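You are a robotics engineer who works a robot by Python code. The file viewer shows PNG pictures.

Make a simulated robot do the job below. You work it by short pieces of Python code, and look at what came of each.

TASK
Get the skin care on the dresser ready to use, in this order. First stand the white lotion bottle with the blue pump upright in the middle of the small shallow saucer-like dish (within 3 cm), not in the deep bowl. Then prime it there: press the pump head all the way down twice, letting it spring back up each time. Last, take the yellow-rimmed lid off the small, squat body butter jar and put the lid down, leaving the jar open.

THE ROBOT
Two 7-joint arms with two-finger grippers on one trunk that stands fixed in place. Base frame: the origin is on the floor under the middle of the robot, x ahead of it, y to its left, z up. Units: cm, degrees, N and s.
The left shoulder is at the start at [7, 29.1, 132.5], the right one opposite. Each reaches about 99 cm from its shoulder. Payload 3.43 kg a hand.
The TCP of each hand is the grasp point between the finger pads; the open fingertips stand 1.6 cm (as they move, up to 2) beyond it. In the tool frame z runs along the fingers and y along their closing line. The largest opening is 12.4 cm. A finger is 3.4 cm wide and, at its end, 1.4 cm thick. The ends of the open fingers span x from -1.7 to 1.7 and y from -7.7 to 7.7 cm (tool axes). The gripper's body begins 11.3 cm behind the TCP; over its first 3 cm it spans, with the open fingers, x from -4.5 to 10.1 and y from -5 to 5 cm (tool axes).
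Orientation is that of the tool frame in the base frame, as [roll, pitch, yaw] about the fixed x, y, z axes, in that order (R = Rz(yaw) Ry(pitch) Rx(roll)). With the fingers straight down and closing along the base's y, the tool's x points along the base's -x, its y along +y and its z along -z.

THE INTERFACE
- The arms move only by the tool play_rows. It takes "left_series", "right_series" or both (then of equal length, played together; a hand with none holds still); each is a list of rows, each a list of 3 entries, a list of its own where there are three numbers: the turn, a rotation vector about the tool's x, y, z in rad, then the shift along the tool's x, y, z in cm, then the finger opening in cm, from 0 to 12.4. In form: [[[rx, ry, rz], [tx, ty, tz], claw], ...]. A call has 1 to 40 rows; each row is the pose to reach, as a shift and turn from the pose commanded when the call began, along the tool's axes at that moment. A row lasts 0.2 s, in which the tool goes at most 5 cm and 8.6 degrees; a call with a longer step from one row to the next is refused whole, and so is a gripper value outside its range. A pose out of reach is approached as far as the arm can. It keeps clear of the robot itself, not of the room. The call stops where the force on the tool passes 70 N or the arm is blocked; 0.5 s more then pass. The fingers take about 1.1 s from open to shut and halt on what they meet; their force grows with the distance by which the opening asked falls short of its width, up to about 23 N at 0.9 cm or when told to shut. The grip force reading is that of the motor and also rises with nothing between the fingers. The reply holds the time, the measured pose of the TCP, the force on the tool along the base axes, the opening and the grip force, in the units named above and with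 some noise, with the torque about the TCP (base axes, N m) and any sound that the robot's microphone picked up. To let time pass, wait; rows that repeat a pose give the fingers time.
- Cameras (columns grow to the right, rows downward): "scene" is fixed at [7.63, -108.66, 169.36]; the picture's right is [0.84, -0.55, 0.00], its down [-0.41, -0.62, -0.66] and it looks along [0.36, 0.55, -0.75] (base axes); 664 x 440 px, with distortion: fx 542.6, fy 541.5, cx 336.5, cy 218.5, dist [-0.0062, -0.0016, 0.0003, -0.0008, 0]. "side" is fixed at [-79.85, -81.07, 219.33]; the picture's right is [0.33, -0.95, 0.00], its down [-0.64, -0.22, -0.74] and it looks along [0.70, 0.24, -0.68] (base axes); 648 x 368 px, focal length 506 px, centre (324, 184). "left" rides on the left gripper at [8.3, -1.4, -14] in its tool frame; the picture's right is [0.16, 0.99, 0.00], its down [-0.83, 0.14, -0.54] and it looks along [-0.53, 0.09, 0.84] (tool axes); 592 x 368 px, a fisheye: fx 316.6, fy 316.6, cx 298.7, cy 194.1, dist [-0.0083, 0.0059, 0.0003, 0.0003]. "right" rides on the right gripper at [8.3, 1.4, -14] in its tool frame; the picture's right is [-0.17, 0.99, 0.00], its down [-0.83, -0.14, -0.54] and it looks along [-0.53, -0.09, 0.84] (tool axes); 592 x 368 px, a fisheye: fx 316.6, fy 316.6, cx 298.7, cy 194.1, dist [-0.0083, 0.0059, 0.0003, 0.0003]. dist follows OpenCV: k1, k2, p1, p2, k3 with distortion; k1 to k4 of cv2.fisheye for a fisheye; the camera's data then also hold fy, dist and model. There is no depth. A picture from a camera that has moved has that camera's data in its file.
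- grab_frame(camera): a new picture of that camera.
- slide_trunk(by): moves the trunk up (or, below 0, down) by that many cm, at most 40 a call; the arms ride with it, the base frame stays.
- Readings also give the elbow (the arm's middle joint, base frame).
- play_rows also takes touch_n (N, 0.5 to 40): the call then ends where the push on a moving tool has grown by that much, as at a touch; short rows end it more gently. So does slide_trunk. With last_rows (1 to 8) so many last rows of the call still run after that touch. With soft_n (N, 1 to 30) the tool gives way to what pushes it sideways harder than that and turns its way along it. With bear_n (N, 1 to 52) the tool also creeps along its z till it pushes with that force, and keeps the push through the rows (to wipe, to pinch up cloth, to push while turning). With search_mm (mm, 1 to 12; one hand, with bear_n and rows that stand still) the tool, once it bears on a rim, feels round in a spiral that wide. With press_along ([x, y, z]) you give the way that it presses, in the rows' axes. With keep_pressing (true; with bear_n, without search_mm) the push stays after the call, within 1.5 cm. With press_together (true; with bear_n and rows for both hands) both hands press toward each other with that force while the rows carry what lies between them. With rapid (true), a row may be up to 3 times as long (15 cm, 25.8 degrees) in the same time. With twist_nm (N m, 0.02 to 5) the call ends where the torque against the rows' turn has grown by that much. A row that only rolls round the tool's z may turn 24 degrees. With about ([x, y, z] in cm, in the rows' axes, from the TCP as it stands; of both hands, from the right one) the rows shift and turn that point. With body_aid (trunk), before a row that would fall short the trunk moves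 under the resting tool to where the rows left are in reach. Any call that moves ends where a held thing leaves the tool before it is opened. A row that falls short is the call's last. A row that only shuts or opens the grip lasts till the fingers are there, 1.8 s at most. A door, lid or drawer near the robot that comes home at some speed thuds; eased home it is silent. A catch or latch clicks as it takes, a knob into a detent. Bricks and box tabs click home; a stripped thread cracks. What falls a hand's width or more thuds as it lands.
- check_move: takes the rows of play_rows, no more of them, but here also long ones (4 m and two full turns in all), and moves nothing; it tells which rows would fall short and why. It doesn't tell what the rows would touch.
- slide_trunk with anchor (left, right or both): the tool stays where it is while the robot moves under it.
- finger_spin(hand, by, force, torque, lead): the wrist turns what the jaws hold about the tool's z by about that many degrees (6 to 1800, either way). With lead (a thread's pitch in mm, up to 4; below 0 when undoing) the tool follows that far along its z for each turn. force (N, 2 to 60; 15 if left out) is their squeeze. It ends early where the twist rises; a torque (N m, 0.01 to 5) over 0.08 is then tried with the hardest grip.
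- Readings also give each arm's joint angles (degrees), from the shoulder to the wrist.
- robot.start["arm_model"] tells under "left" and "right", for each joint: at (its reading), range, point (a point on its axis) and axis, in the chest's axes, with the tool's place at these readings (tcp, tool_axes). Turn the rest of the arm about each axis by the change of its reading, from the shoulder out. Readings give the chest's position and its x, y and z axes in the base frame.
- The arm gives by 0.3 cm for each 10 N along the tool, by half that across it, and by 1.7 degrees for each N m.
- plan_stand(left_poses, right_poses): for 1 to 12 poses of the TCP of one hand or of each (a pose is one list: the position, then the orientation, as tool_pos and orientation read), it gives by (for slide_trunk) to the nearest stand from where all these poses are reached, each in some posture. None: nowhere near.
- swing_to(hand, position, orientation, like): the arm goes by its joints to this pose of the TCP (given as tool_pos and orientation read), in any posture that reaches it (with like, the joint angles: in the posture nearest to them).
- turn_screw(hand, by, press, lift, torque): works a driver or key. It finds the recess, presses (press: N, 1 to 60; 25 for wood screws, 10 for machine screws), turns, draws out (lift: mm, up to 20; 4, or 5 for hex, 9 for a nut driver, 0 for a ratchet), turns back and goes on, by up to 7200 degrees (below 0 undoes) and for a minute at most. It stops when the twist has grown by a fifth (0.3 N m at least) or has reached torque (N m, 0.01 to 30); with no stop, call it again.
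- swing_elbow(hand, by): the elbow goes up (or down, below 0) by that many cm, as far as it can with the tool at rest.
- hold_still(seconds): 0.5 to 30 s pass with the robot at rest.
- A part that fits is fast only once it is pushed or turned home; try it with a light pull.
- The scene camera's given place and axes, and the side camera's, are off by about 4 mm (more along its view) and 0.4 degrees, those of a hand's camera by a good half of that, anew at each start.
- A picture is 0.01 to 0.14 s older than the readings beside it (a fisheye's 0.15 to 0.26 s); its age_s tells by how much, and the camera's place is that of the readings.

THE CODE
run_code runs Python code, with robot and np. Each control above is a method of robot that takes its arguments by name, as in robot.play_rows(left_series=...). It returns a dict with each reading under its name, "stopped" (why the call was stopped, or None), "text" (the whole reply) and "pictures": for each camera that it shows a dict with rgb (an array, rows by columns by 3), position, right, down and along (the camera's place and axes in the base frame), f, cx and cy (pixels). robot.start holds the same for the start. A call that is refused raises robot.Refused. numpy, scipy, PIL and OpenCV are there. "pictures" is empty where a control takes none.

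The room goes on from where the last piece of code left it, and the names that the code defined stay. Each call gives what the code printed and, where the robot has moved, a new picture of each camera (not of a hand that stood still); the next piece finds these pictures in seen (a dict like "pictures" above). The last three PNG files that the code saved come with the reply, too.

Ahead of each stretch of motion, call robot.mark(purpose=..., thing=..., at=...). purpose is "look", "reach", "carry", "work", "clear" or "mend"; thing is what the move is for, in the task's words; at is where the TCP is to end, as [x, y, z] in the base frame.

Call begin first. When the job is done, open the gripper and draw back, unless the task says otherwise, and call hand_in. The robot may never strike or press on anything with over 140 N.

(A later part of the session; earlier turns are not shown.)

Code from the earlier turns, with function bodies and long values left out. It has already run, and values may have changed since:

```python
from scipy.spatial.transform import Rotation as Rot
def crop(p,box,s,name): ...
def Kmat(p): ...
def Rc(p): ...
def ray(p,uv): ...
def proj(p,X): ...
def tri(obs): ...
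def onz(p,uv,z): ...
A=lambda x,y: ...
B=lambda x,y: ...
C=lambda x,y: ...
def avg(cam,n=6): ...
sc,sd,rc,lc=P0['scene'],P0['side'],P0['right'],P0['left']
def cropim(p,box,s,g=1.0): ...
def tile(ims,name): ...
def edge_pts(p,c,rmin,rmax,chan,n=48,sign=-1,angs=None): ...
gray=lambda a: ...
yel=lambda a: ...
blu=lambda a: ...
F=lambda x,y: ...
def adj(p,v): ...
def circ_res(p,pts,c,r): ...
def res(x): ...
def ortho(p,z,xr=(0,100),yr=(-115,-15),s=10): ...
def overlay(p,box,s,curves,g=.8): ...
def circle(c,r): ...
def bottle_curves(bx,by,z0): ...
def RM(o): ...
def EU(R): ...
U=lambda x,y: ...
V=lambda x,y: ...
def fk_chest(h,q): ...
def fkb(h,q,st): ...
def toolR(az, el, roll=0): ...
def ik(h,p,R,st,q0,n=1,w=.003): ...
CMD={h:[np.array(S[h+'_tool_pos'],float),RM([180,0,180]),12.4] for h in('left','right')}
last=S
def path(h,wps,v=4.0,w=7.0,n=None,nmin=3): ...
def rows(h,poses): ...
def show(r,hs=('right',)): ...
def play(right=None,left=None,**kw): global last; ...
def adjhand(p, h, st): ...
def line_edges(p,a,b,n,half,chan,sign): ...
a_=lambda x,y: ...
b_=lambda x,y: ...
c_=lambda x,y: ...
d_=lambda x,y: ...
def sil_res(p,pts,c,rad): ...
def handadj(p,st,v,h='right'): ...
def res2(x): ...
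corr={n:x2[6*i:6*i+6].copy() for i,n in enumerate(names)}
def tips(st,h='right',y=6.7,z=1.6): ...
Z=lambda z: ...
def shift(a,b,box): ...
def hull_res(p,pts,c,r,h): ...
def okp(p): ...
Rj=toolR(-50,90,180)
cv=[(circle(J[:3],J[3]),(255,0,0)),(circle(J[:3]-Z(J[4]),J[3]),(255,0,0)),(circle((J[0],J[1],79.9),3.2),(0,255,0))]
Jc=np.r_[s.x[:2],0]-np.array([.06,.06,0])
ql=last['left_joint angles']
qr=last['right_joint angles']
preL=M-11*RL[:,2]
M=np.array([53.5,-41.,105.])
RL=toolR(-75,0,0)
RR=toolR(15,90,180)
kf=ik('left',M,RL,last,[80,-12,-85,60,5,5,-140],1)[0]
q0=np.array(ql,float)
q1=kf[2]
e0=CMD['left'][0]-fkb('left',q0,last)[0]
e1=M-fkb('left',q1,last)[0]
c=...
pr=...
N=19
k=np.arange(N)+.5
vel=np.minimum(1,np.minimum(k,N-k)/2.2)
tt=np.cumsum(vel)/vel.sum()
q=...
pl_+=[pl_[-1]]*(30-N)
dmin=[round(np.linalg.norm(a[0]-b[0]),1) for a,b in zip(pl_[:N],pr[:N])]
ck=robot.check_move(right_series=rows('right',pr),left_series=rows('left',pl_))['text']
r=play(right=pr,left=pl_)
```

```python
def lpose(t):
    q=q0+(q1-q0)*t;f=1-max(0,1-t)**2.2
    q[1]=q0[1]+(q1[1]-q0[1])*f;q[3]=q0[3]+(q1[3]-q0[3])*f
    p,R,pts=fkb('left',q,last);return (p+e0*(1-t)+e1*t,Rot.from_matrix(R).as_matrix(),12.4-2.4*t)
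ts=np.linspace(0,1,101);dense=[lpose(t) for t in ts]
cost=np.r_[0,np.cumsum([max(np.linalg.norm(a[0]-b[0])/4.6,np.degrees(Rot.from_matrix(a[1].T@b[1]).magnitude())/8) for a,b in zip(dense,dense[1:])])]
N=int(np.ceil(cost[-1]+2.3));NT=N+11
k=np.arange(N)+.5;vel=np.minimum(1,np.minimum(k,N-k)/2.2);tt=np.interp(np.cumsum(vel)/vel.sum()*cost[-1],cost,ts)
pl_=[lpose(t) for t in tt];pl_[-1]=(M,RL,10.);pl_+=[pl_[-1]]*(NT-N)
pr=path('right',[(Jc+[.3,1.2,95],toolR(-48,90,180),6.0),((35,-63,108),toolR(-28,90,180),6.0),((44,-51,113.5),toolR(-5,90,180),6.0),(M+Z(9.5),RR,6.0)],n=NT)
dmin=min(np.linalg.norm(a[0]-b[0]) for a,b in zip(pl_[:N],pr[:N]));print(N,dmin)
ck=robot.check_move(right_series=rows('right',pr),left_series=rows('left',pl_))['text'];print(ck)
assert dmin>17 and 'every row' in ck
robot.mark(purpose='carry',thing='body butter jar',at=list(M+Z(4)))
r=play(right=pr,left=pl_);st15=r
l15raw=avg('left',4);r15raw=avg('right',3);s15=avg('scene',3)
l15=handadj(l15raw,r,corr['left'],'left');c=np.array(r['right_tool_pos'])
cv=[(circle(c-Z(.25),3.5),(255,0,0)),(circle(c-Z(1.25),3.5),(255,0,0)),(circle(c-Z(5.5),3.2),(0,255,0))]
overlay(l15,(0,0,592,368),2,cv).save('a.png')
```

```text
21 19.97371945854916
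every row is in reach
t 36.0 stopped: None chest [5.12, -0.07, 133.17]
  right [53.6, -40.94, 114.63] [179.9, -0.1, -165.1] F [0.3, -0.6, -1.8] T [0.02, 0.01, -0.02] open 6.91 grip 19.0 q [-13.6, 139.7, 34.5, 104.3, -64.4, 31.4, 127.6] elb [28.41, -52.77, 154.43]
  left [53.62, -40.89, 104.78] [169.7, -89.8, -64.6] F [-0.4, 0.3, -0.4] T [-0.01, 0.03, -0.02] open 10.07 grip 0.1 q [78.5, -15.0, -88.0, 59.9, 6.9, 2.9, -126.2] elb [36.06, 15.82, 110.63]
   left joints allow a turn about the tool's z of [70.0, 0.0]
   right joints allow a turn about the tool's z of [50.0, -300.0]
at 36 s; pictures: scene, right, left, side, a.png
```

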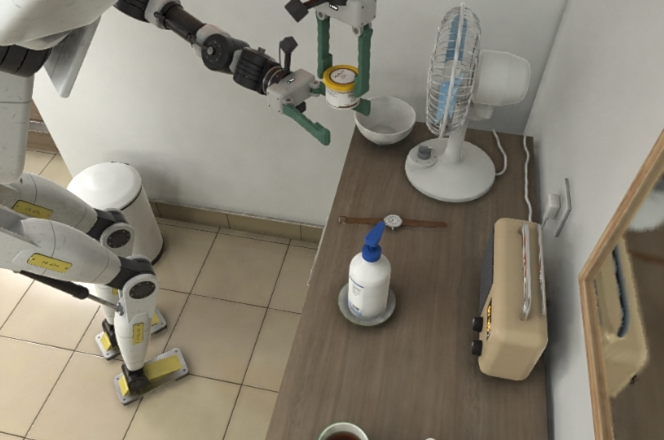

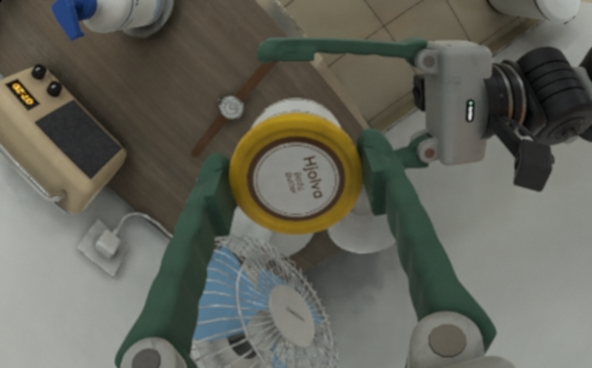

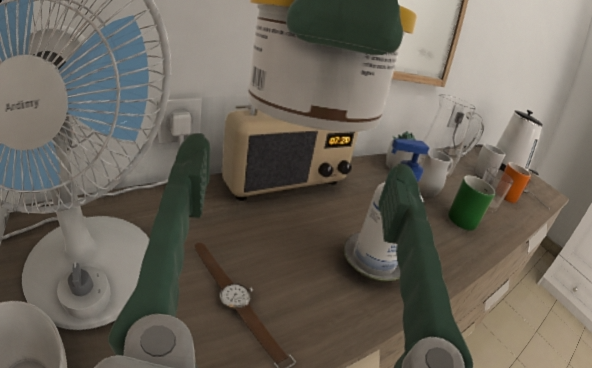

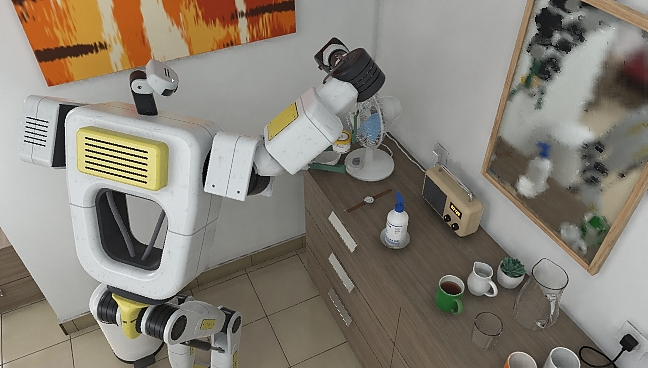

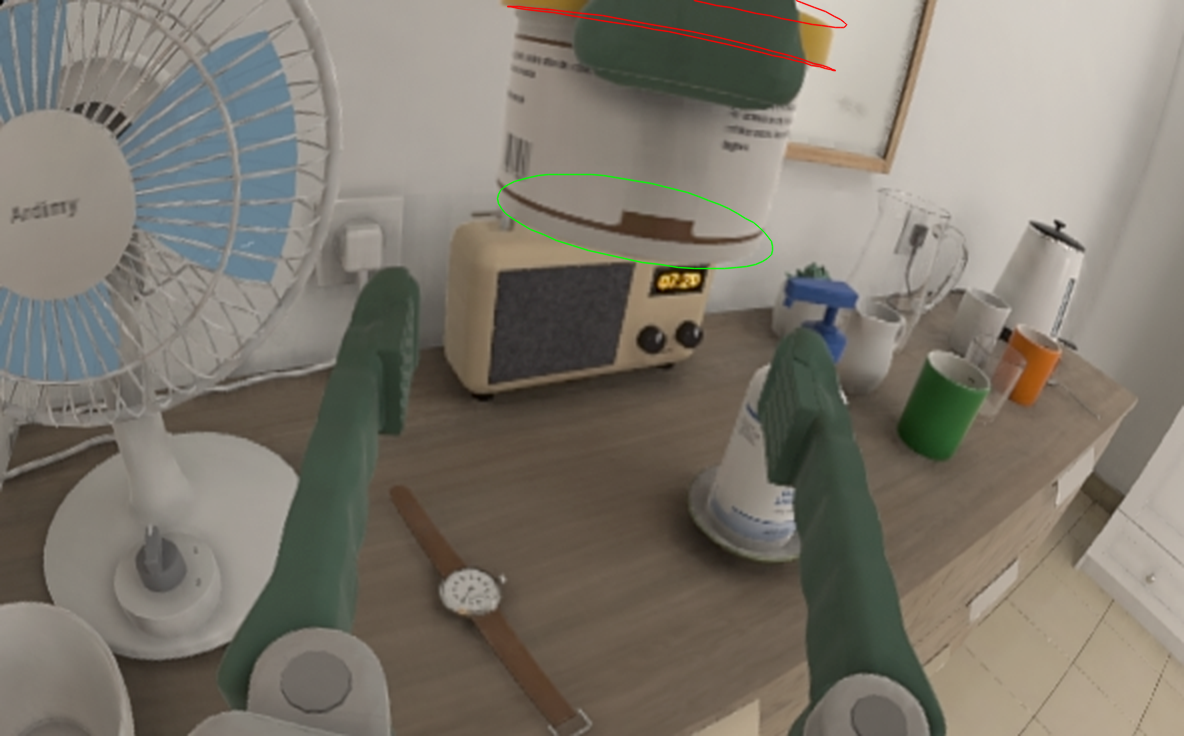

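```python
robot.mark(purpose='carry',thing='body butter jar',at=list(M+Z(3.75)))
pr=path('right',[(M+Z(3.75),RR,5.7)],v=1.8)
pl_=[(M,RL,float(o)) for o in np.linspace(10,8.4,len(pr)+1)[1:]]
ck=robot.check_move(right_series=rows('right',pr),left_series=rows('left',pl_))['text'];print(ck)
r=play(right=pr+[pr[-1]],left=pl_+[(M,RL,5.0)]);st16=r
l16raw=avg('left',4);r16raw=avg('right',3);s16=avg('scene',3)
tile([cropim(l16raw,(190,40,430,280),3,.7),cropim(s16,(295,60,385,160),7,.7)],'a.png')
```

```text
every row is in reach
t 38.6 stopped: None chest [5.14, -0.04, 133.22]
  right [53.61, -40.9, 108.95] [179.9, -0.2, -165.2] F [0.0, 0.7, -1.9] T [0.02, 0.04, 0.01] open 6.91 grip 18.8 q [-20.7, 137.6, 35.7, 105.5, -61.6, 24.6, 129.2] elb [29.82, -53.68, 150.9]
  left [53.65, -40.89, 104.79] [178.3, -89.7, -73.4] F [0.3, 0.7, -0.1] T [-0.03, -0.03, 0.01] open 5.88 grip 23.1 q [78.9, -15.1, -89.0, 59.6, 7.7, 3.0, -125.3] elb [36.45, 16.02, 111.24]
   left joints allow a turn about the tool's z of [70.0, 0.0]
   right joints allow a turn about the tool's z of [40.0, -300.0]
at 39 s; pictures: scene, right, left, side, a.png
```

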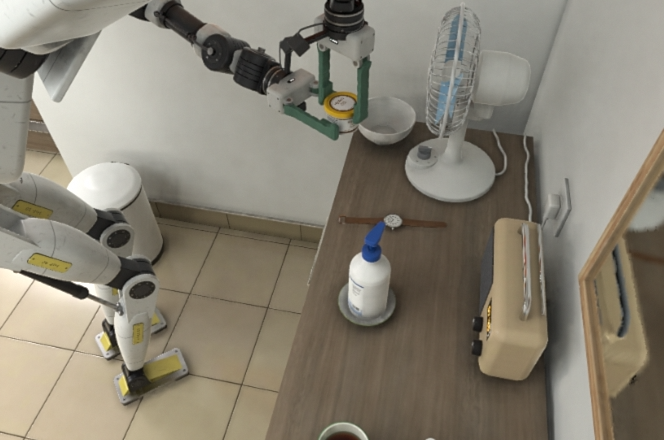

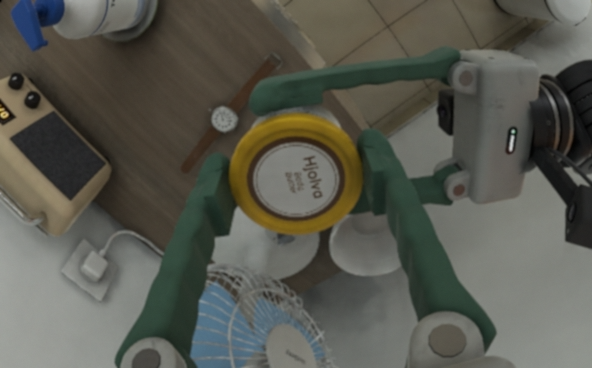

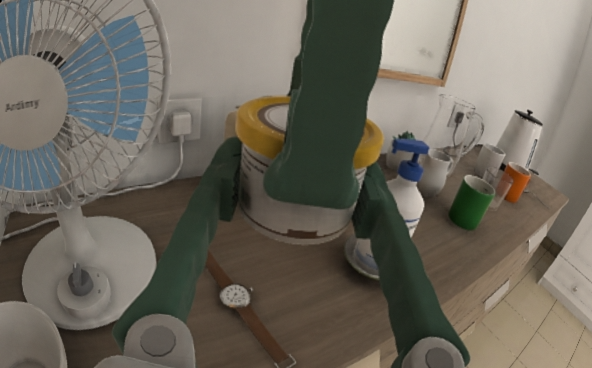

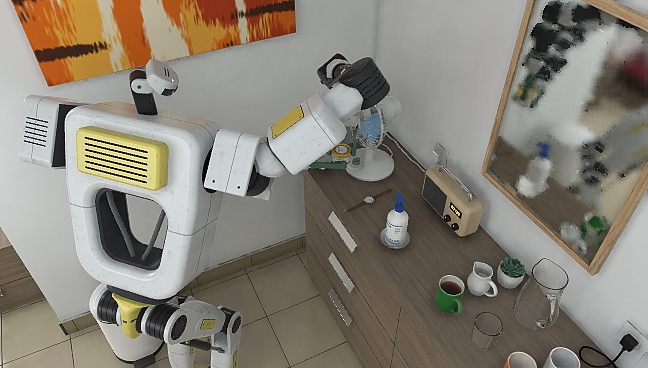

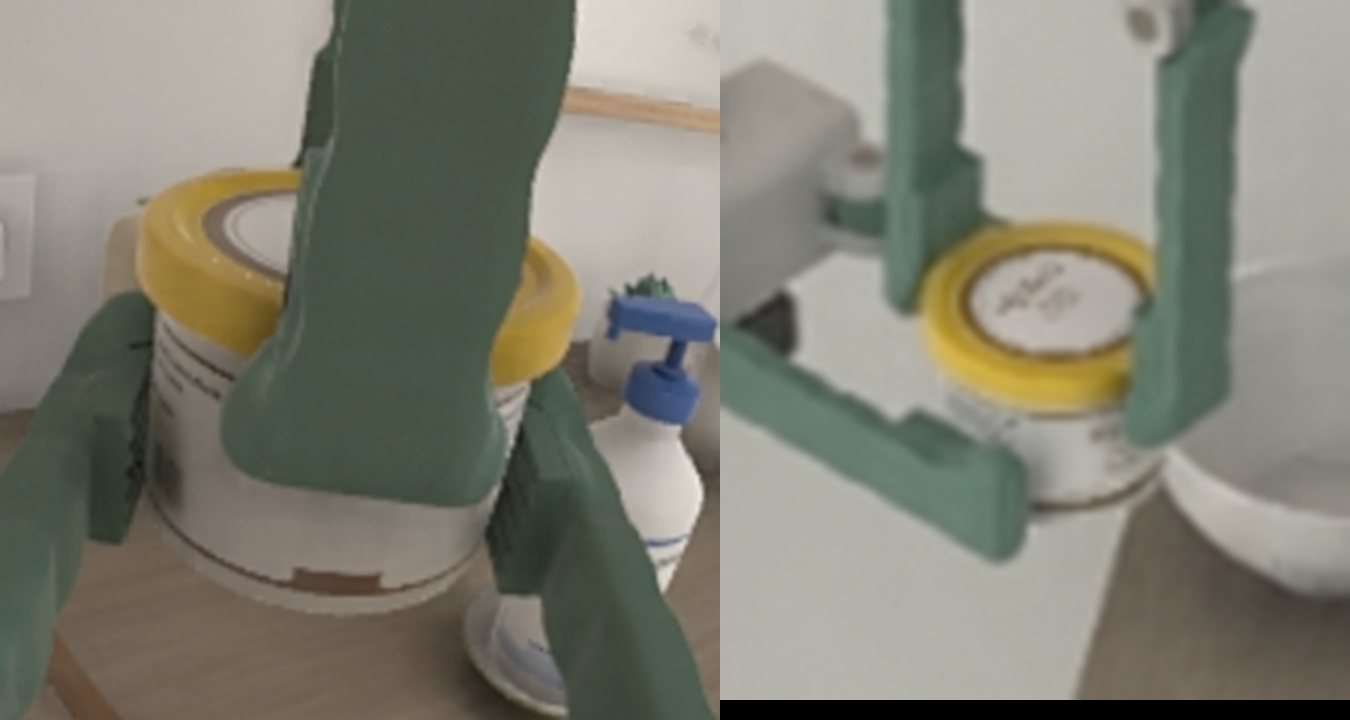

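```python
robot.mark(purpose='work',thing='yellow-rimmed lid',at=list(M+Z(3.75+3.2)))
r=play(right=[(M+Z(3.75+dz),RR,5.7) for dz in[.2,.45,.7,.95,1.2,1.45,1.8,2.25,2.7,3.2]],touch_n=18);st17=r
show(r,['left']);print([l for l in r['text'].split('\n') if 'sound' in l or 'heard' in l])
l17raw=avg('left',4);r17raw=avg('right',3);s17=avg('scene',3)
tile([cropim(l17raw,(190,10,430,280),3,.7),cropim(s17,(295,50,385,160),7,.7)],'a.png')
```

```text
t 41.1 stopped: None chest [5.13, -0.04, 133.22]
  right [53.49, -40.97, 112.07] [179.9, -0.1, -165.2] F [-1.0, -0.3, 0.3] T [0.03, -0.03, 0.0] open 6.91 grip 18.7 q [-17.2, 138.2, 35.9, 105.0, -64.0, 28.0, 128.2] elb [29.09, -53.43, 152.67]
   right joints allow a turn about the tool's z of [40.0, -300.0]
   heard pop
t 41.1 stopped: None chest [5.13, -0.04, 133.22]
  left [53.61, -40.88, 104.73] [176.1, -89.8, -71.1] F [-0.5, 0.5, -2.2] T [0.0, 0.01, -0.05] open 5.88 grip 22.8 q [78.7, -15.1, -89.0, 59.5, 7.9, 3.2, -125.4] elb [36.45, 16.02, 111.24]
   right joints allow a turn about the tool's z of [40.0, -300.0]
   heard pop
['heard: pop']
at 41 s; pictures: scene, right, side, a.png
```

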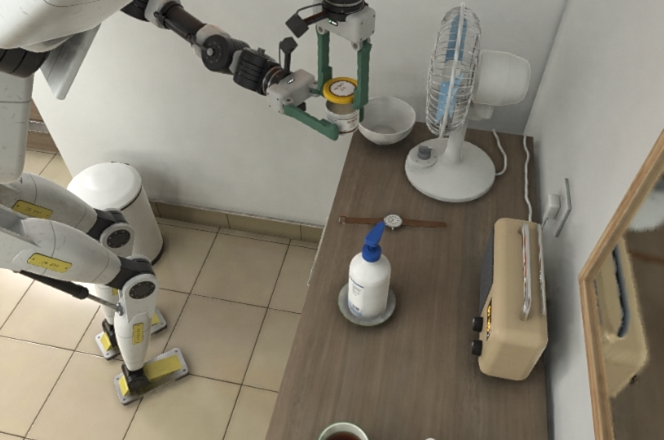

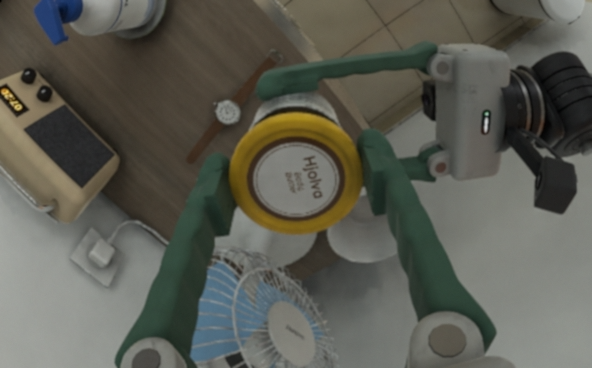

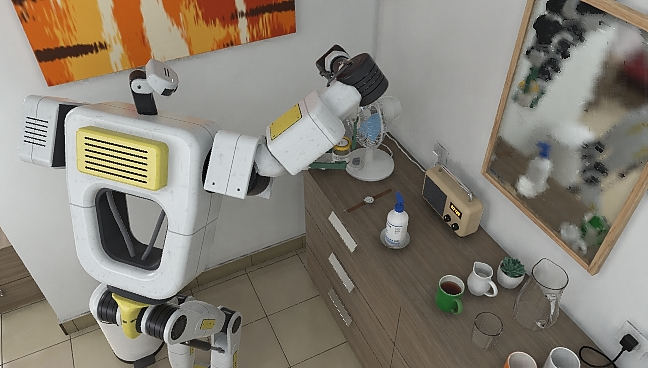

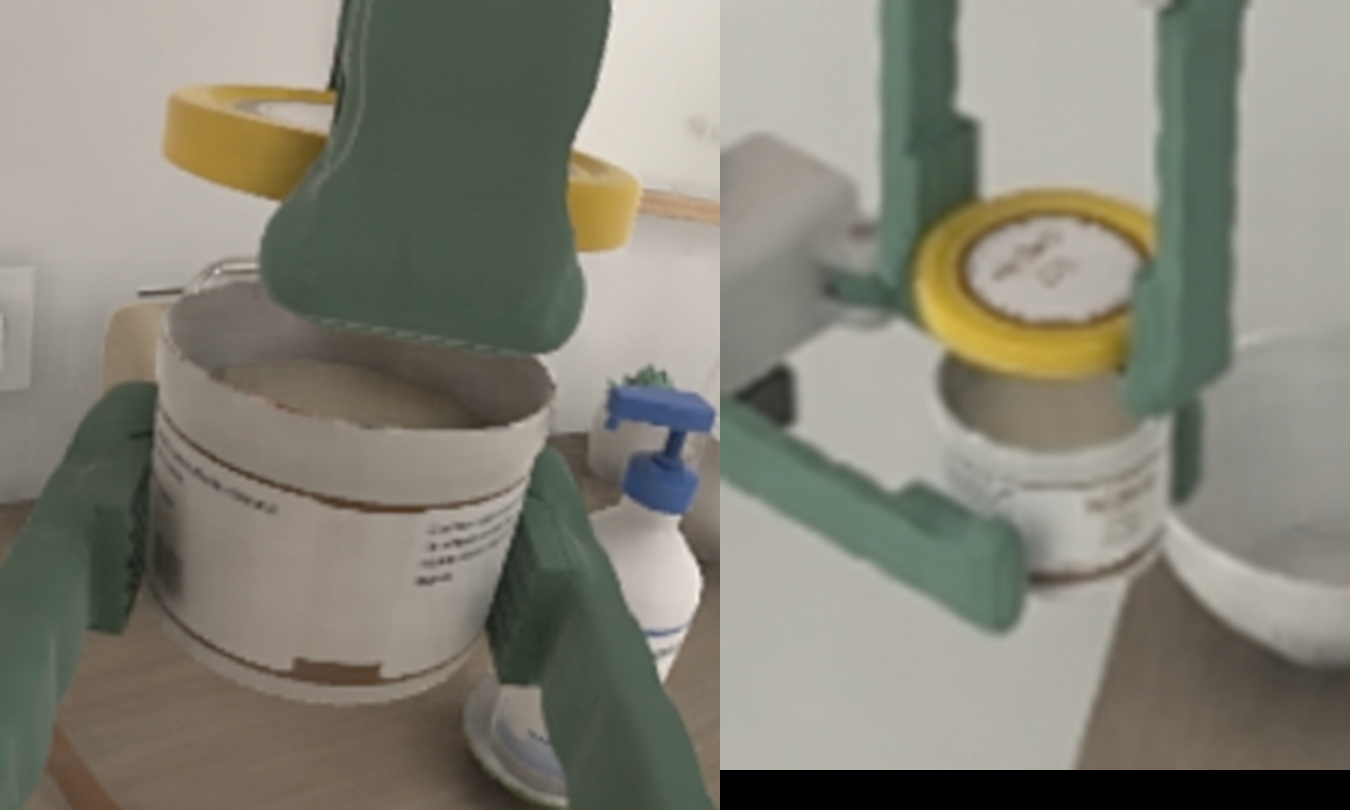

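```python
Lp=np.array([41.,-81.5,0])
pa=path('right',[((52,-50,113.5),toolR(5,90,180),5.7),((46.5,-68,111.5),toolR(-25,90,180),5.7),((42,-79.5,103),toolR(-46,90,180),5.7),(Lp+Z(92),Rj,5.7),(Lp+Z(83.0),Rj,5.7)],v=3.8)
ck=robot.check_move(right_series=rows('right',pa+[(Lp+Z(81.3),Rj,5.7)]))['text'];print(len(pa),ck)
assert 'every row' in ck
robot.mark(purpose='carry',thing='yellow-rimmed lid',at=list(Lp+Z(81.8)))
r=play(right=pa)
assert not r['stopped']
r=play(right=[(Lp+Z(z),Rj,5.7) for z in[82.6,82.25,82.0,81.8,81.6,81.4,81.2,81.0]],touch_n=2.5);st18=r
show(r,['left'])
s18=avg('scene',3);d18=avg('side',3)
tile([cropim(s18,(370,310,460,410),7,.7),cropim(d18,(400,215,470,285),10,.7)],'a.png')
```

```text
19 every row is in reach
t 45.3 stopped: None chest [5.21, -0.0, 133.14]
  right [41.05, -81.44, 83.16] [179.7, 0.1, 129.9] F [-0.2, 1.0, -0.4] T [-0.03, -0.01, -0.02] open 6.91 grip 19.2 q [-55.9, 113.5, 20.7, 56.8, -34.4, 32.0, 145.3] elb [23.76, -63.85, 131.84]
   right joints allow a turn about the tool's z of [40.0, -360.0]
t 47.0 stopped: stopped in row 6 (right hand): the force on the tool changed by as much as was asked; the commanded pose now lies on the row's line, as far along as the tool got chest [5.21, 0.02, 133.13]
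  right [41.16, -81.45, 82.09] [179.7, 0.1, 129.9] F [0.8, -0.1, -0.8] T [0.02, 0.04, 0.01] open 6.91 grip 18.9 q [-58.8, 114.1, 21.8, 55.6, -32.6, 32.5, 146.3] elb [24.03, -63.59, 131.3]
   right joints allow a turn about the tool's z of [30.0, -360.0]
   stopped in row 6 (right hand) the force on the tool changed by as much as was asked; the commanded pose now lies on the row's line, as far along as the tool got
t 47.0 stopped: stopped in row 6 (right hand): the force on the tool changed by as much as was asked; the commanded pose now lies on the row's line, as far along as the tool got chest [5.21, 0.02, 133.13]
  left [53.6, -40.87, 104.74] [174.8, -89.8, -69.9] F [0.2, 0.1, -1.8] T [0.01, 0.0, 0.02] open 5.88 grip 22.4 q [78.9, -15.0, -89.0, 59.8, 7.8, 3.0, -125.4] elb [36.4, 16.05, 110.88]
   right joints allow a turn about the tool's z of [30.0, -360.0]
   stopped in row 6 (right hand) the force on the tool changed by as much as was asked; the commanded pose now lies on the row's line, as far along as the tool got
at 47 s; pictures: scene, right, side, a.png
```

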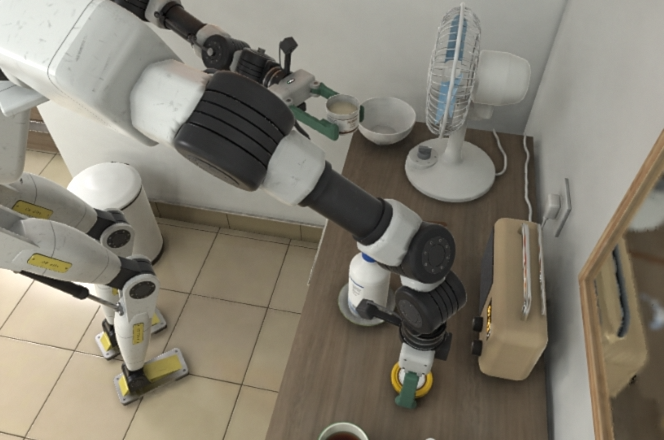

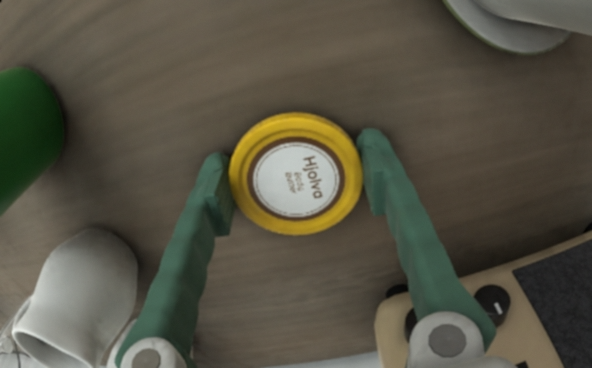

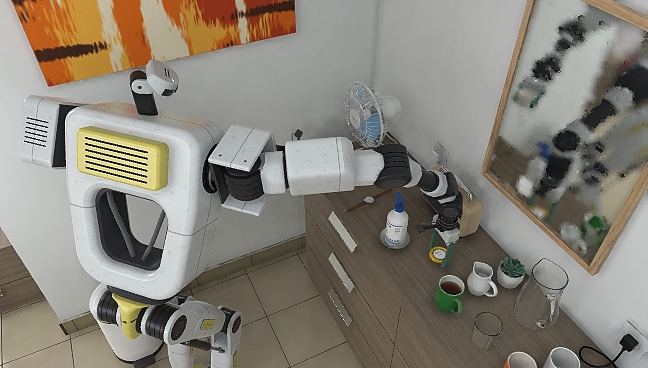

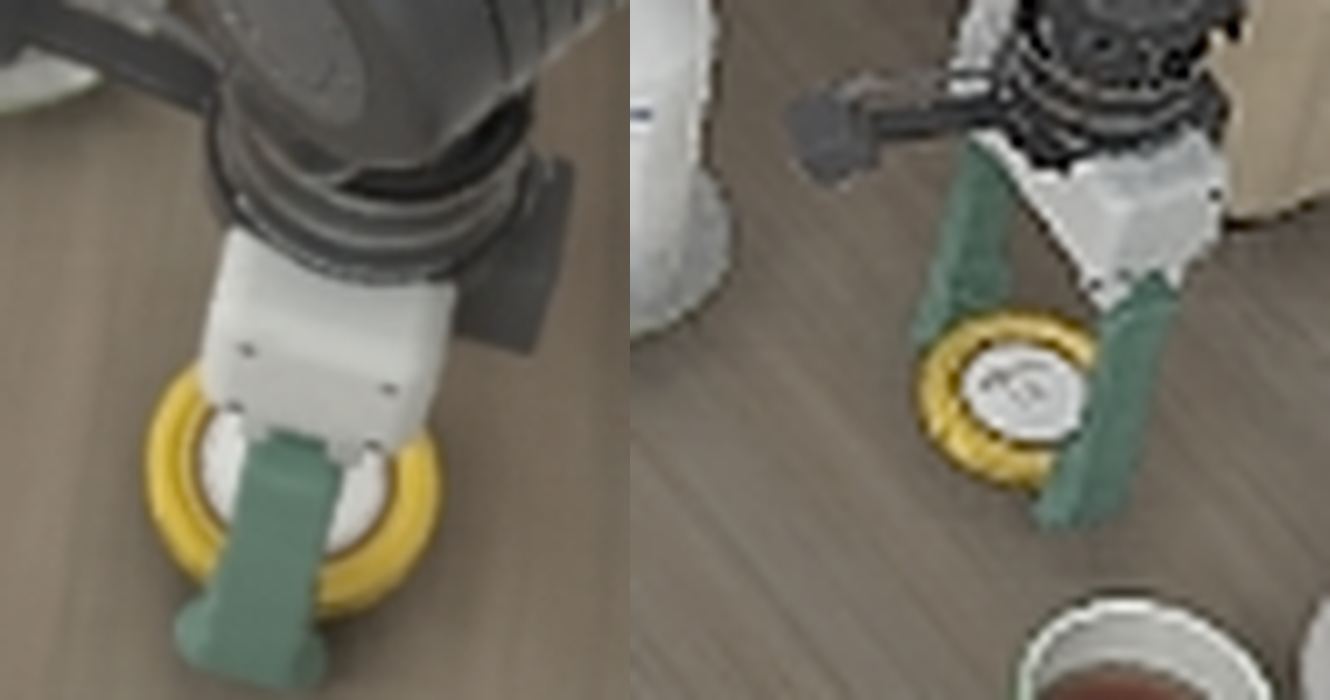

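```python
CMD['right']=[Lp+Z(81.95),Rj,5.7]
p1=CMD['right'][0].copy()
robot.mark(purpose='clear',thing='yellow-rimmed lid',at=list(p1))
r=play(right=[(p1,Rj,8.6)])
pa=path('right',[(Lp+Z(92),Rj,8.6),((42,-79.5,103),toolR(-46,90,180),8.6),((46.5,-68,112),toolR(-25,90,180),8.6),((52,-50,115),toolR(6,90,180),8.6),(M+Z(8),RR,8.6)],v=3.9)
ck=robot.check_move(right_series=rows('right',pa+[(M+Z(2.3),RR,8.6)]))['text'];print(len(pa),ck)
assert 'every row' in ck
robot.mark(purpose='reach',thing='body butter jar',at=list(M+Z(2.3)))
r=play(right=pa);st19=r;show(r,['left'])
r19raw=avg('right',3);l19raw=avg('left',3)
c=np.r_[r['right_tool_pos'][:2],0]
cv=[(circle(c+Z(108.5),3.15),(255,0,0)),(circle(c+Z(103.4),3.0),(0,255,0))]
tile([overlay(handadj(r19raw,r,corr['right']),(170,40,440,260),3,cv),overlay(handadj(l19raw,r,corr['left'],'left'),(190,0,430,260),3,cv)],'a.png')
```

```text
t 47.7 stopped: None chest [5.21, -0.0, 133.14]
  right [41.05, -81.46, 81.87] [179.7, 0.1, 129.9] F [0.5, -0.6, 0.5] T [-0.03, 0.01, 0.04] open 8.65 grip 0.1 q [-59.1, 114.1, 21.9, 55.5, -32.5, 32.5, 146.4] elb [23.88, -63.82, 130.75]
   left_mean force [0.0, 0.07, -1.57]
   right_mean force [-0.17, 0.45, -0.08]
   right joints allow a turn about the tool's z of [30.0, -360.0]
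19 every row is in reach
t 52.0 stopped: None chest [5.15, -0.02, 133.28]
  right [53.64, -40.86, 113.06] [179.9, -0.1, -165.0] F [-0.9, -0.2, 0.2] T [-0.01, 0.0, 0.02] open 8.65 grip 0.1 q [-15.7, 138.9, 35.2, 104.6, -63.9, 29.5, 127.9] elb [28.83, -52.83, 153.66]
   right joints allow a turn about the tool's z of [40.0, -300.0]
t 52.0 stopped: None chest [5.15, -0.02, 133.28]
  left [53.6, -40.86, 104.73] [167.9, -90.0, -62.9] F [0.0, -1.2, -1.3] T [0.02, 0.01, 0.02] open 5.88 grip 22.7 q [78.8, -15.1, -89.0, 59.6, 7.8, 3.2, -125.4] elb [36.4, 16.05, 110.88]
   right joints allow a turn about the tool's z of [40.0, -300.0]
at 52 s; pictures: scene, right, left, side, a.png
```

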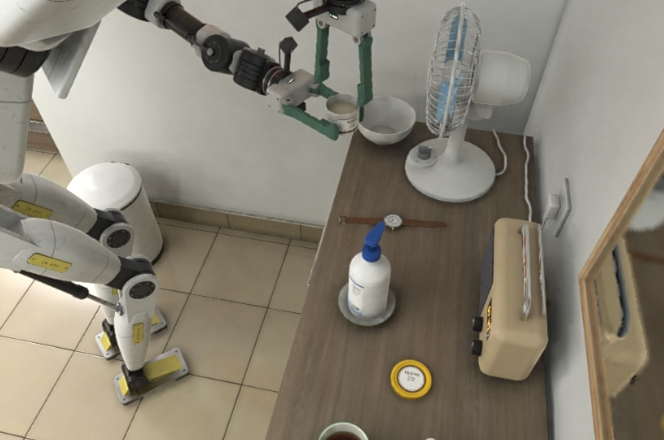

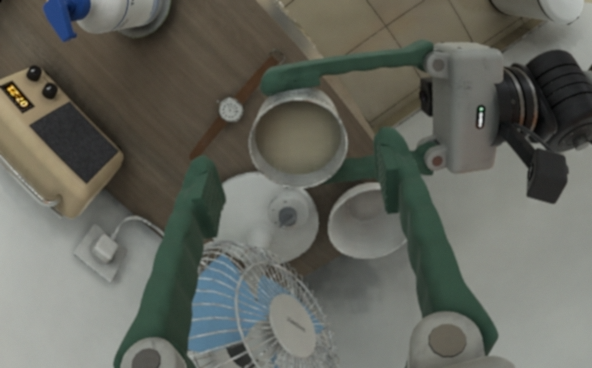

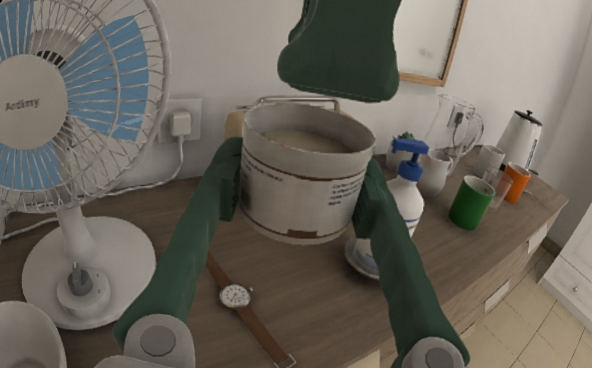

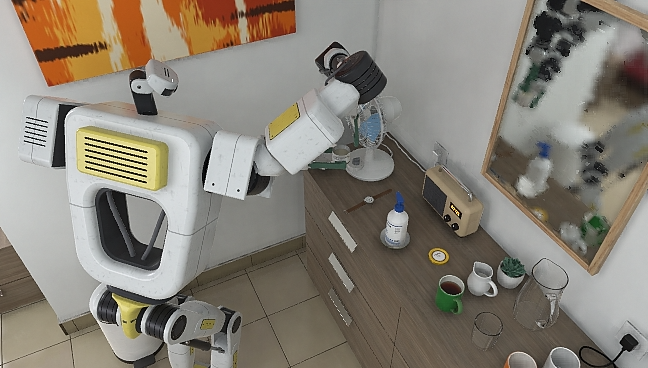

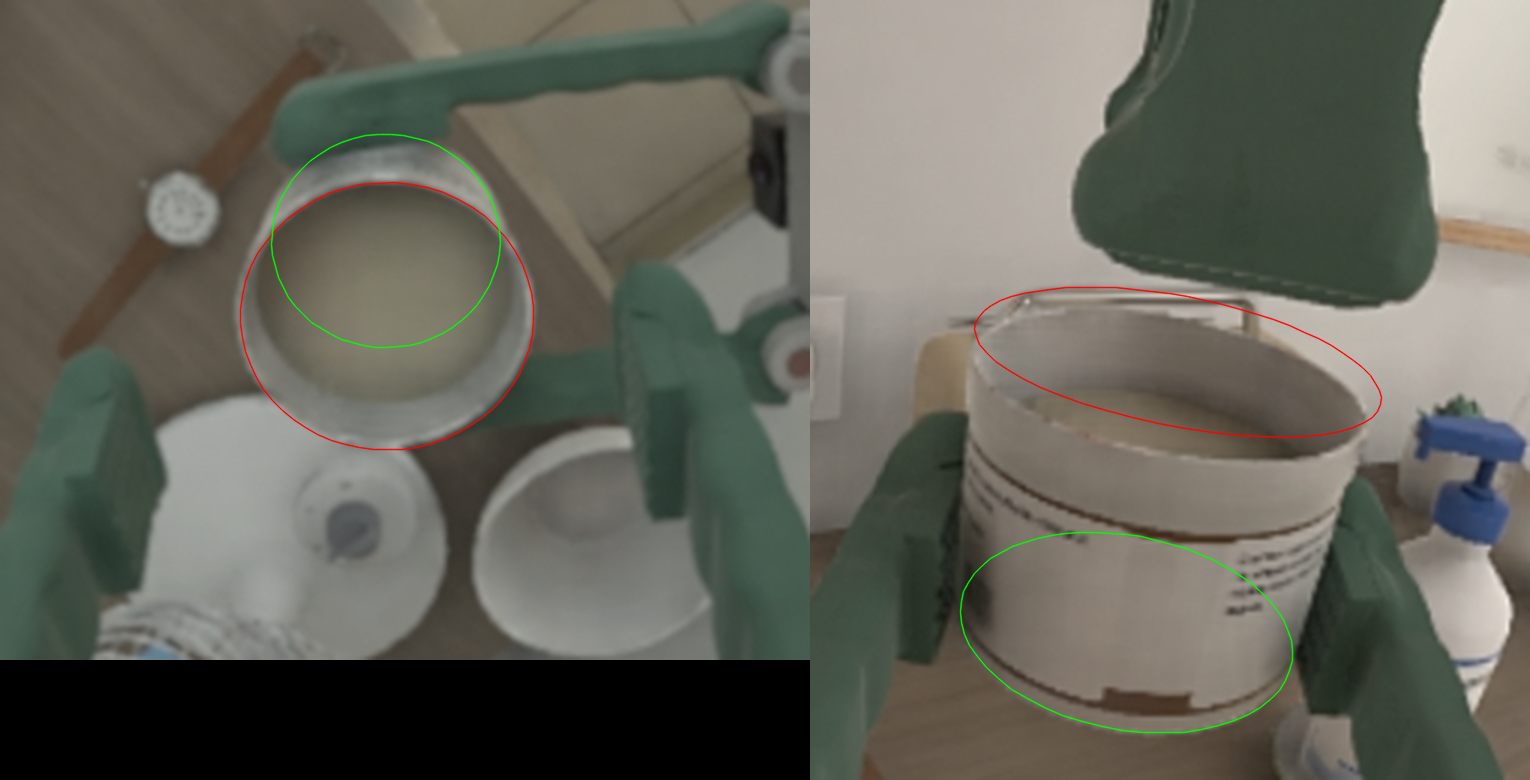

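```python
Mg=M+[0,-.05,2.1]
robot.mark(purpose='reach',thing='body butter jar',at=list(Mg))
pa=path('right',[(Mg,RR,8.2)],v=2)
r=play(right=pa+[(Mg,RR,5.2)]);st20=r;show(r,['left'])
r20raw=avg('right',3);l20raw=avg('left',3);s20=avg('scene',3)
tile([cropim(r20raw,(190,70,420,260),2,.7),cropim(l20raw,(190,40,430,280),2,.7),cropim(s20,(295,60,385,160),6,.7)],'a.png')
```

```text
t 53.9 stopped: None chest [5.15, -0.04, 133.28]
  right [53.52, -41.09, 107.24] [-179.9, 0.1, -165.0] F [-1.2, 2.0, -0.5] T [0.1, 0.01, 0.04] open 6.2 grip 19.8 q [-21.9, 137.8, 34.3, 106.1, -59.2, 22.8, 129.9] elb [30.66, -53.36, 150.89]
   right joints allow a turn about the tool's z of [40.0, -300.0]
t 53.9 stopped: None chest [5.15, -0.04, 133.28]
  left [53.62, -40.94, 104.75] [167.9, -90.0, -62.9] F [1.0, -1.7, -0.8] T [-0.03, 0.05, -0.02] open 5.88 grip 22.6 q [78.8, -15.2, -89.0, 59.4, 7.8, 3.3, -125.3] elb [36.29, 16.03, 110.94]
   right joints allow a turn about the tool's z of [40.0, -300.0]
at 54 s; pictures: scene, right, side, a.png
```

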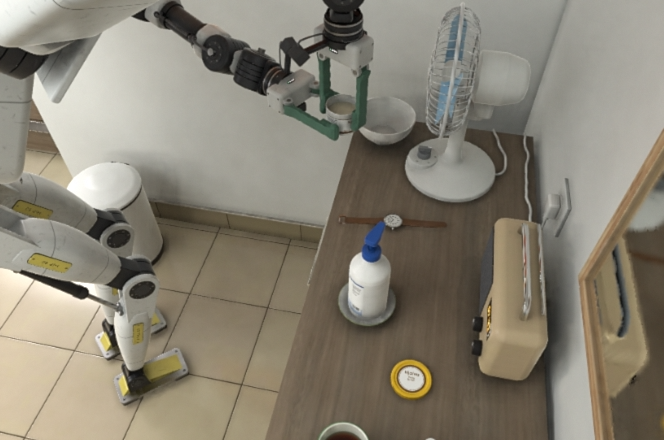

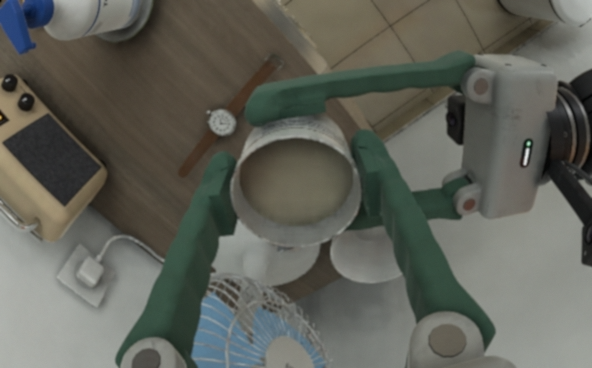

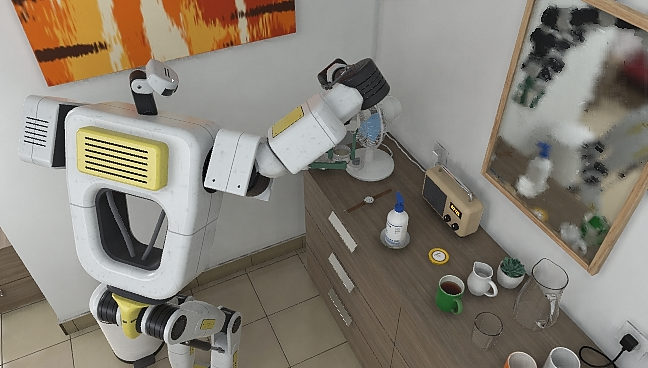

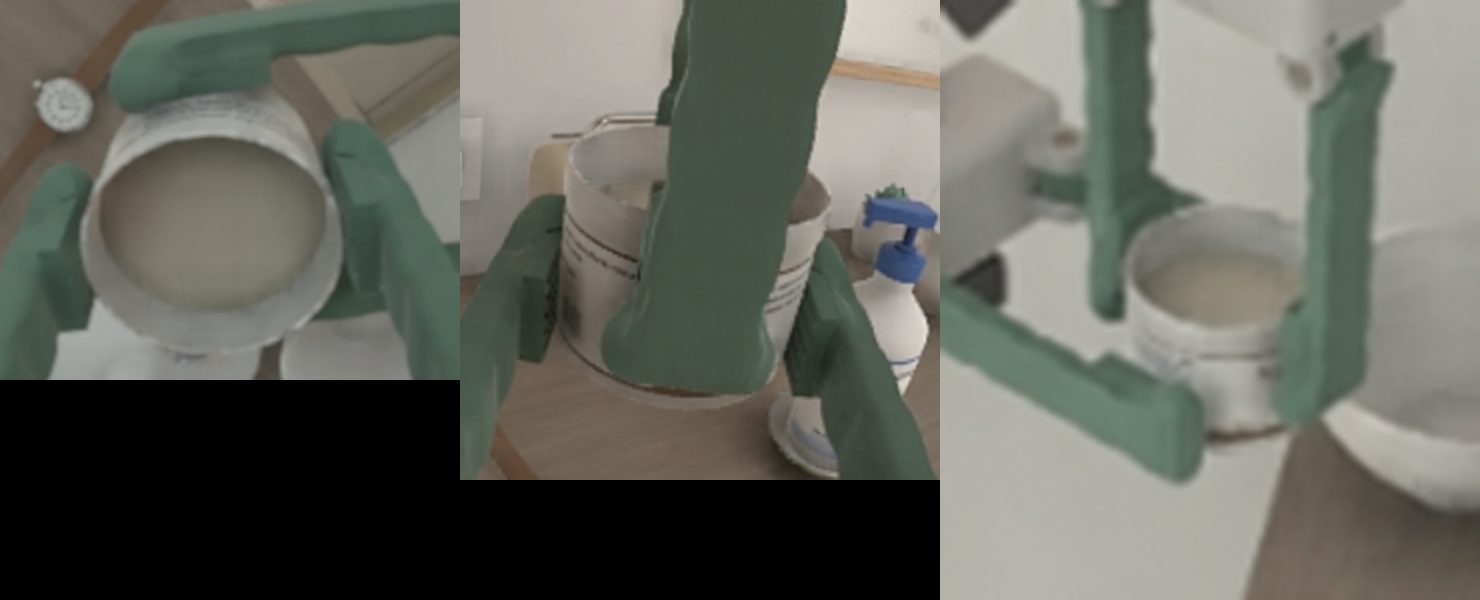

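```python
robot.mark(purpose='clear',thing='body butter jar',at=list(M))
r=play(left=[(M,RL,10.5)]);show(r,['right'])
assert abs(r['right_opening']-6.2)<.25 and not r['stopped']
pr=path('right',[((52.6,-44,111),toolR(12,90,180),5.2),((44,-53,111.5),toolR(-8,90,180),5.2),((35,-63.5,106.5),toolR(-30,90,180),5.2),(Jc+[.3,1.2,94],toolR(-48,90,180),5.2),(Jc+Z(84.6),Rj,5.2)],v=2.9)
Lb=M-10*RL[:,2]+[-4,0,0]
pl_=path('left',[(M-6*RL[:,2],RL,10.5),(Lb,RL,10.5)],v=2.4);pl_+=[pl_[-1]]*(len(pr)-len(pl_))
ck=robot.check_move(right_series=rows('right',pr),left_series=rows('left',pl_))['text'];print(len(pr),ck)
assert 'every row' in ck
robot.mark(purpose='carry',thing='body butter jar',at=list(Jc+Z(83.6)))
r=play(right=pr,left=pl_)
assert not r['stopped']
r=play(right=[(Jc+Z(z),Rj,5.2) for z in[84.25,83.95,83.75,83.55,83.35,83.15,82.95]],touch_n=2.5);st21=r
s21=avg('scene',3);d21=avg('side',3);r21raw=avg('right',3)
tile([cropim(r21raw,(190,70,420,260),2,.7),cropim(s21,(305,345,375,420),7,.7),cropim(d21,(395,240,445,295),9,.7)],'a.png')
```

```text
t 54.9 stopped: None chest [5.15, -0.04, 133.28]
  left [53.61, -40.86, 104.78] [149.7, -89.9, -44.8] F [-0.7, -0.2, -0.3] T [-0.01, -0.03, 0.01] open 10.51 grip 0.1 q [78.8, -15.0, -89.0, 59.7, 7.8, 3.2, -125.3] elb [36.43, 15.93, 110.93]
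   left_mean force [0.31, -0.42, -0.51]
   right_mean force [-0.08, 0.33, -0.16]
   left joints allow a turn about the tool's z of [70.0, 0.0]
t 54.9 stopped: None chest [5.15, -0.04, 133.28]
  right [53.54, -41.14, 107.2] [-179.8, 0.1, -165.1] F [0.0, 0.3, 0.6] T [-0.04, 0.02, 0.02] open 6.2 grip 20.3 q [-21.9, 137.8, 34.3, 106.1, -59.2, 22.7, 129.9] elb [30.66, -53.59, 150.7]
   left_mean force [0.31, -0.42, -0.51]
   right_mean force [-0.08, 0.33, -0.16]
   left joints allow a turn about the tool's z of [70.0, 0.0]
23 every row is in reach
t 60.0 stopped: None chest [5.19, -0.01, 133.11]
  right [30.26, -75.65, 84.57] [-179.8, 0.2, 130.1] F [-1.0, 0.2, -1.4] T [0.02, 0.0, 0.03] open 6.2 grip 20.2 q [33.1, 94.4, -45.9, 85.4, -52.5, 6.9, 135.6] elb [9.13, -67.74, 133.22]
  left [47.04, -31.31, 104.85] [159.4, -89.9, -54.4] F [-0.7, -0.1, 0.3] T [0.0, -0.02, -0.01] open 10.51 grip 0.1 q [75.6, 2.5, -91.8, 89.8, 11.3, -8.8, -130.1] elb [36.66, 27.59, 107.51]
   left joints allow a turn about the tool's z of [80.0, -120.0]
   right joints allow a turn about the tool's z of [30.0, -360.0]
t 61.7 stopped: stopped in row 6 (right hand): the force on the tool changed by as much as was asked; the commanded pose now lies on the row's line, as far along as the tool got chest [5.2, -0.03, 133.1]
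  right [30.52, -75.69, 83.66] [-179.9, 0.1, 130.2] F [0.7, -0.2, -1.8] T [0.02, -0.03, 0.01] open 6.2 grip 20.0 q [32.9, 93.3, -45.8, 84.5, -52.3, 6.4, 135.1] elb [9.29, -67.93, 132.43]
   right joints allow a turn about the tool's z of [30.0, -310.0]
   stopped in row 6 (right hand) the force on the tool changed by as much as was asked; the commanded pose now lies on the row's line, as far along as the tool got
at 62 s; pictures: scene, right, left, side, a.png
```

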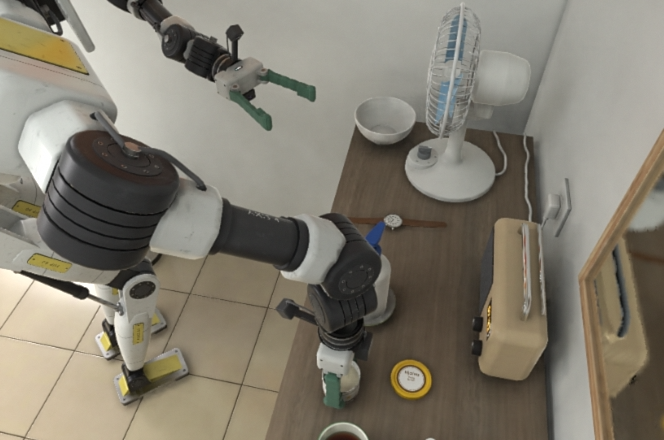

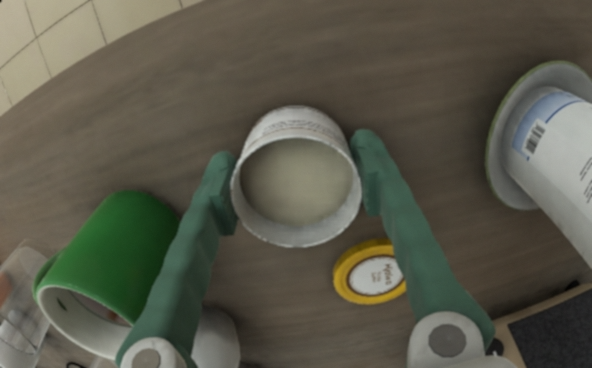

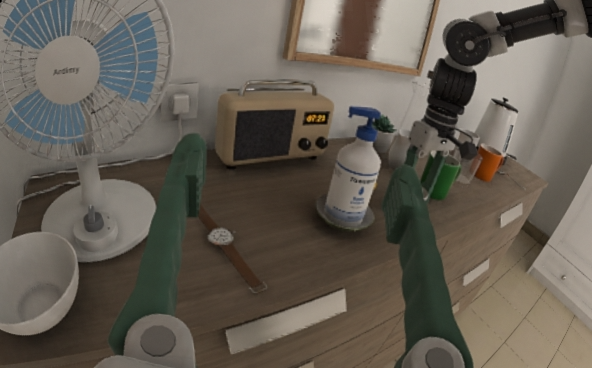

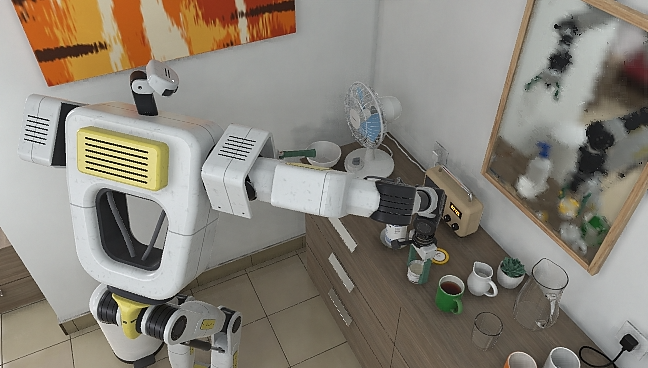

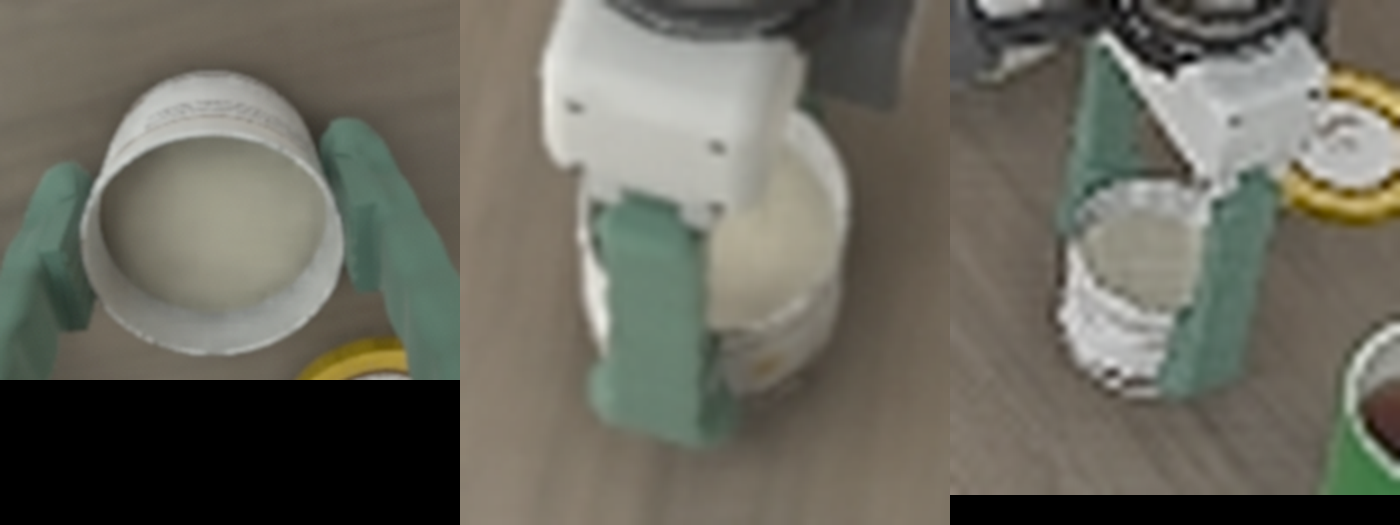

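```python
CMD['right']=[Jc+Z(83.6),Rj,5.2];p1=CMD['right'][0].copy()
E_=np.array([25.,-66.,108.])
robot.mark(purpose='clear',thing='body butter jar',at=list(E_))
CMD['right'][2]=9.0
pa=path('right',[(Jc+Z(91),Rj,9.2),(E_,Rj,10.5)],v=3.8)
ck=robot.check_move(right_series=rows('right',pa))['text'];print(ck)
r=play(right=[(p1,Rj,9.0)]+pa);st22=r;show(r,['left'])
sE=adj(avg('scene',4),corr['scene']);dE=adj(avg('side',4),corr['side']);rE=handadj(avg('right',4),r,corr['right']);lE=handadj(avg('left',4),r,corr['left'],'left')
cv=bottle_curves(43.37,-65.17,80.5)+[(circle((43.37,-65.17,82.26),5.39),(0,255,0))]
tile([overlay(lE,(290,90,460,250),4,cv),overlay(dE,(360,180,470,300),6,cv)],'a.png')
tile([cropim(sd,(300,70,648,368),2),cropim(dE,(300,70,648,368),2)],'b.png')
cropim(rE,(0,0,592,368),2,.8).save('c.png')
```

```text
every row is in reach
t 64.7 stopped: None chest [5.21, -0.01, 133.1]
  right [25.07, -66.08, 108.06] [-179.8, 0.2, 130.1] F [-0.6, -0.4, 0.8] T [0.0, 0.0, -0.01] open 10.33 grip 0.1 q [50.4, 127.6, -47.6, 121.4, -58.2, 19.8, 153.8] elb [-0.05, -60.84, 152.78]
   right joints allow a turn about the tool's z of [20.0, -330.0]
t 64.7 stopped: None chest [5.21, -0.01, 133.1]
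  left [47.05, -31.32, 104.82] [136.5, -89.9, -31.7] F [-0.1, -0.4, 0.5] T [0.04, 0.01, 0.0] open 10.51 grip 0.2 q [75.6, 2.5, -91.8, 89.8, 11.3, -8.8, -130.1] elb [36.66, 27.59, 107.51]
   right joints allow a turn about the tool's z of [20.0, -330.0]
at 65 s; pictures: scene, right, left, side, a.png, b.png, c.png
```

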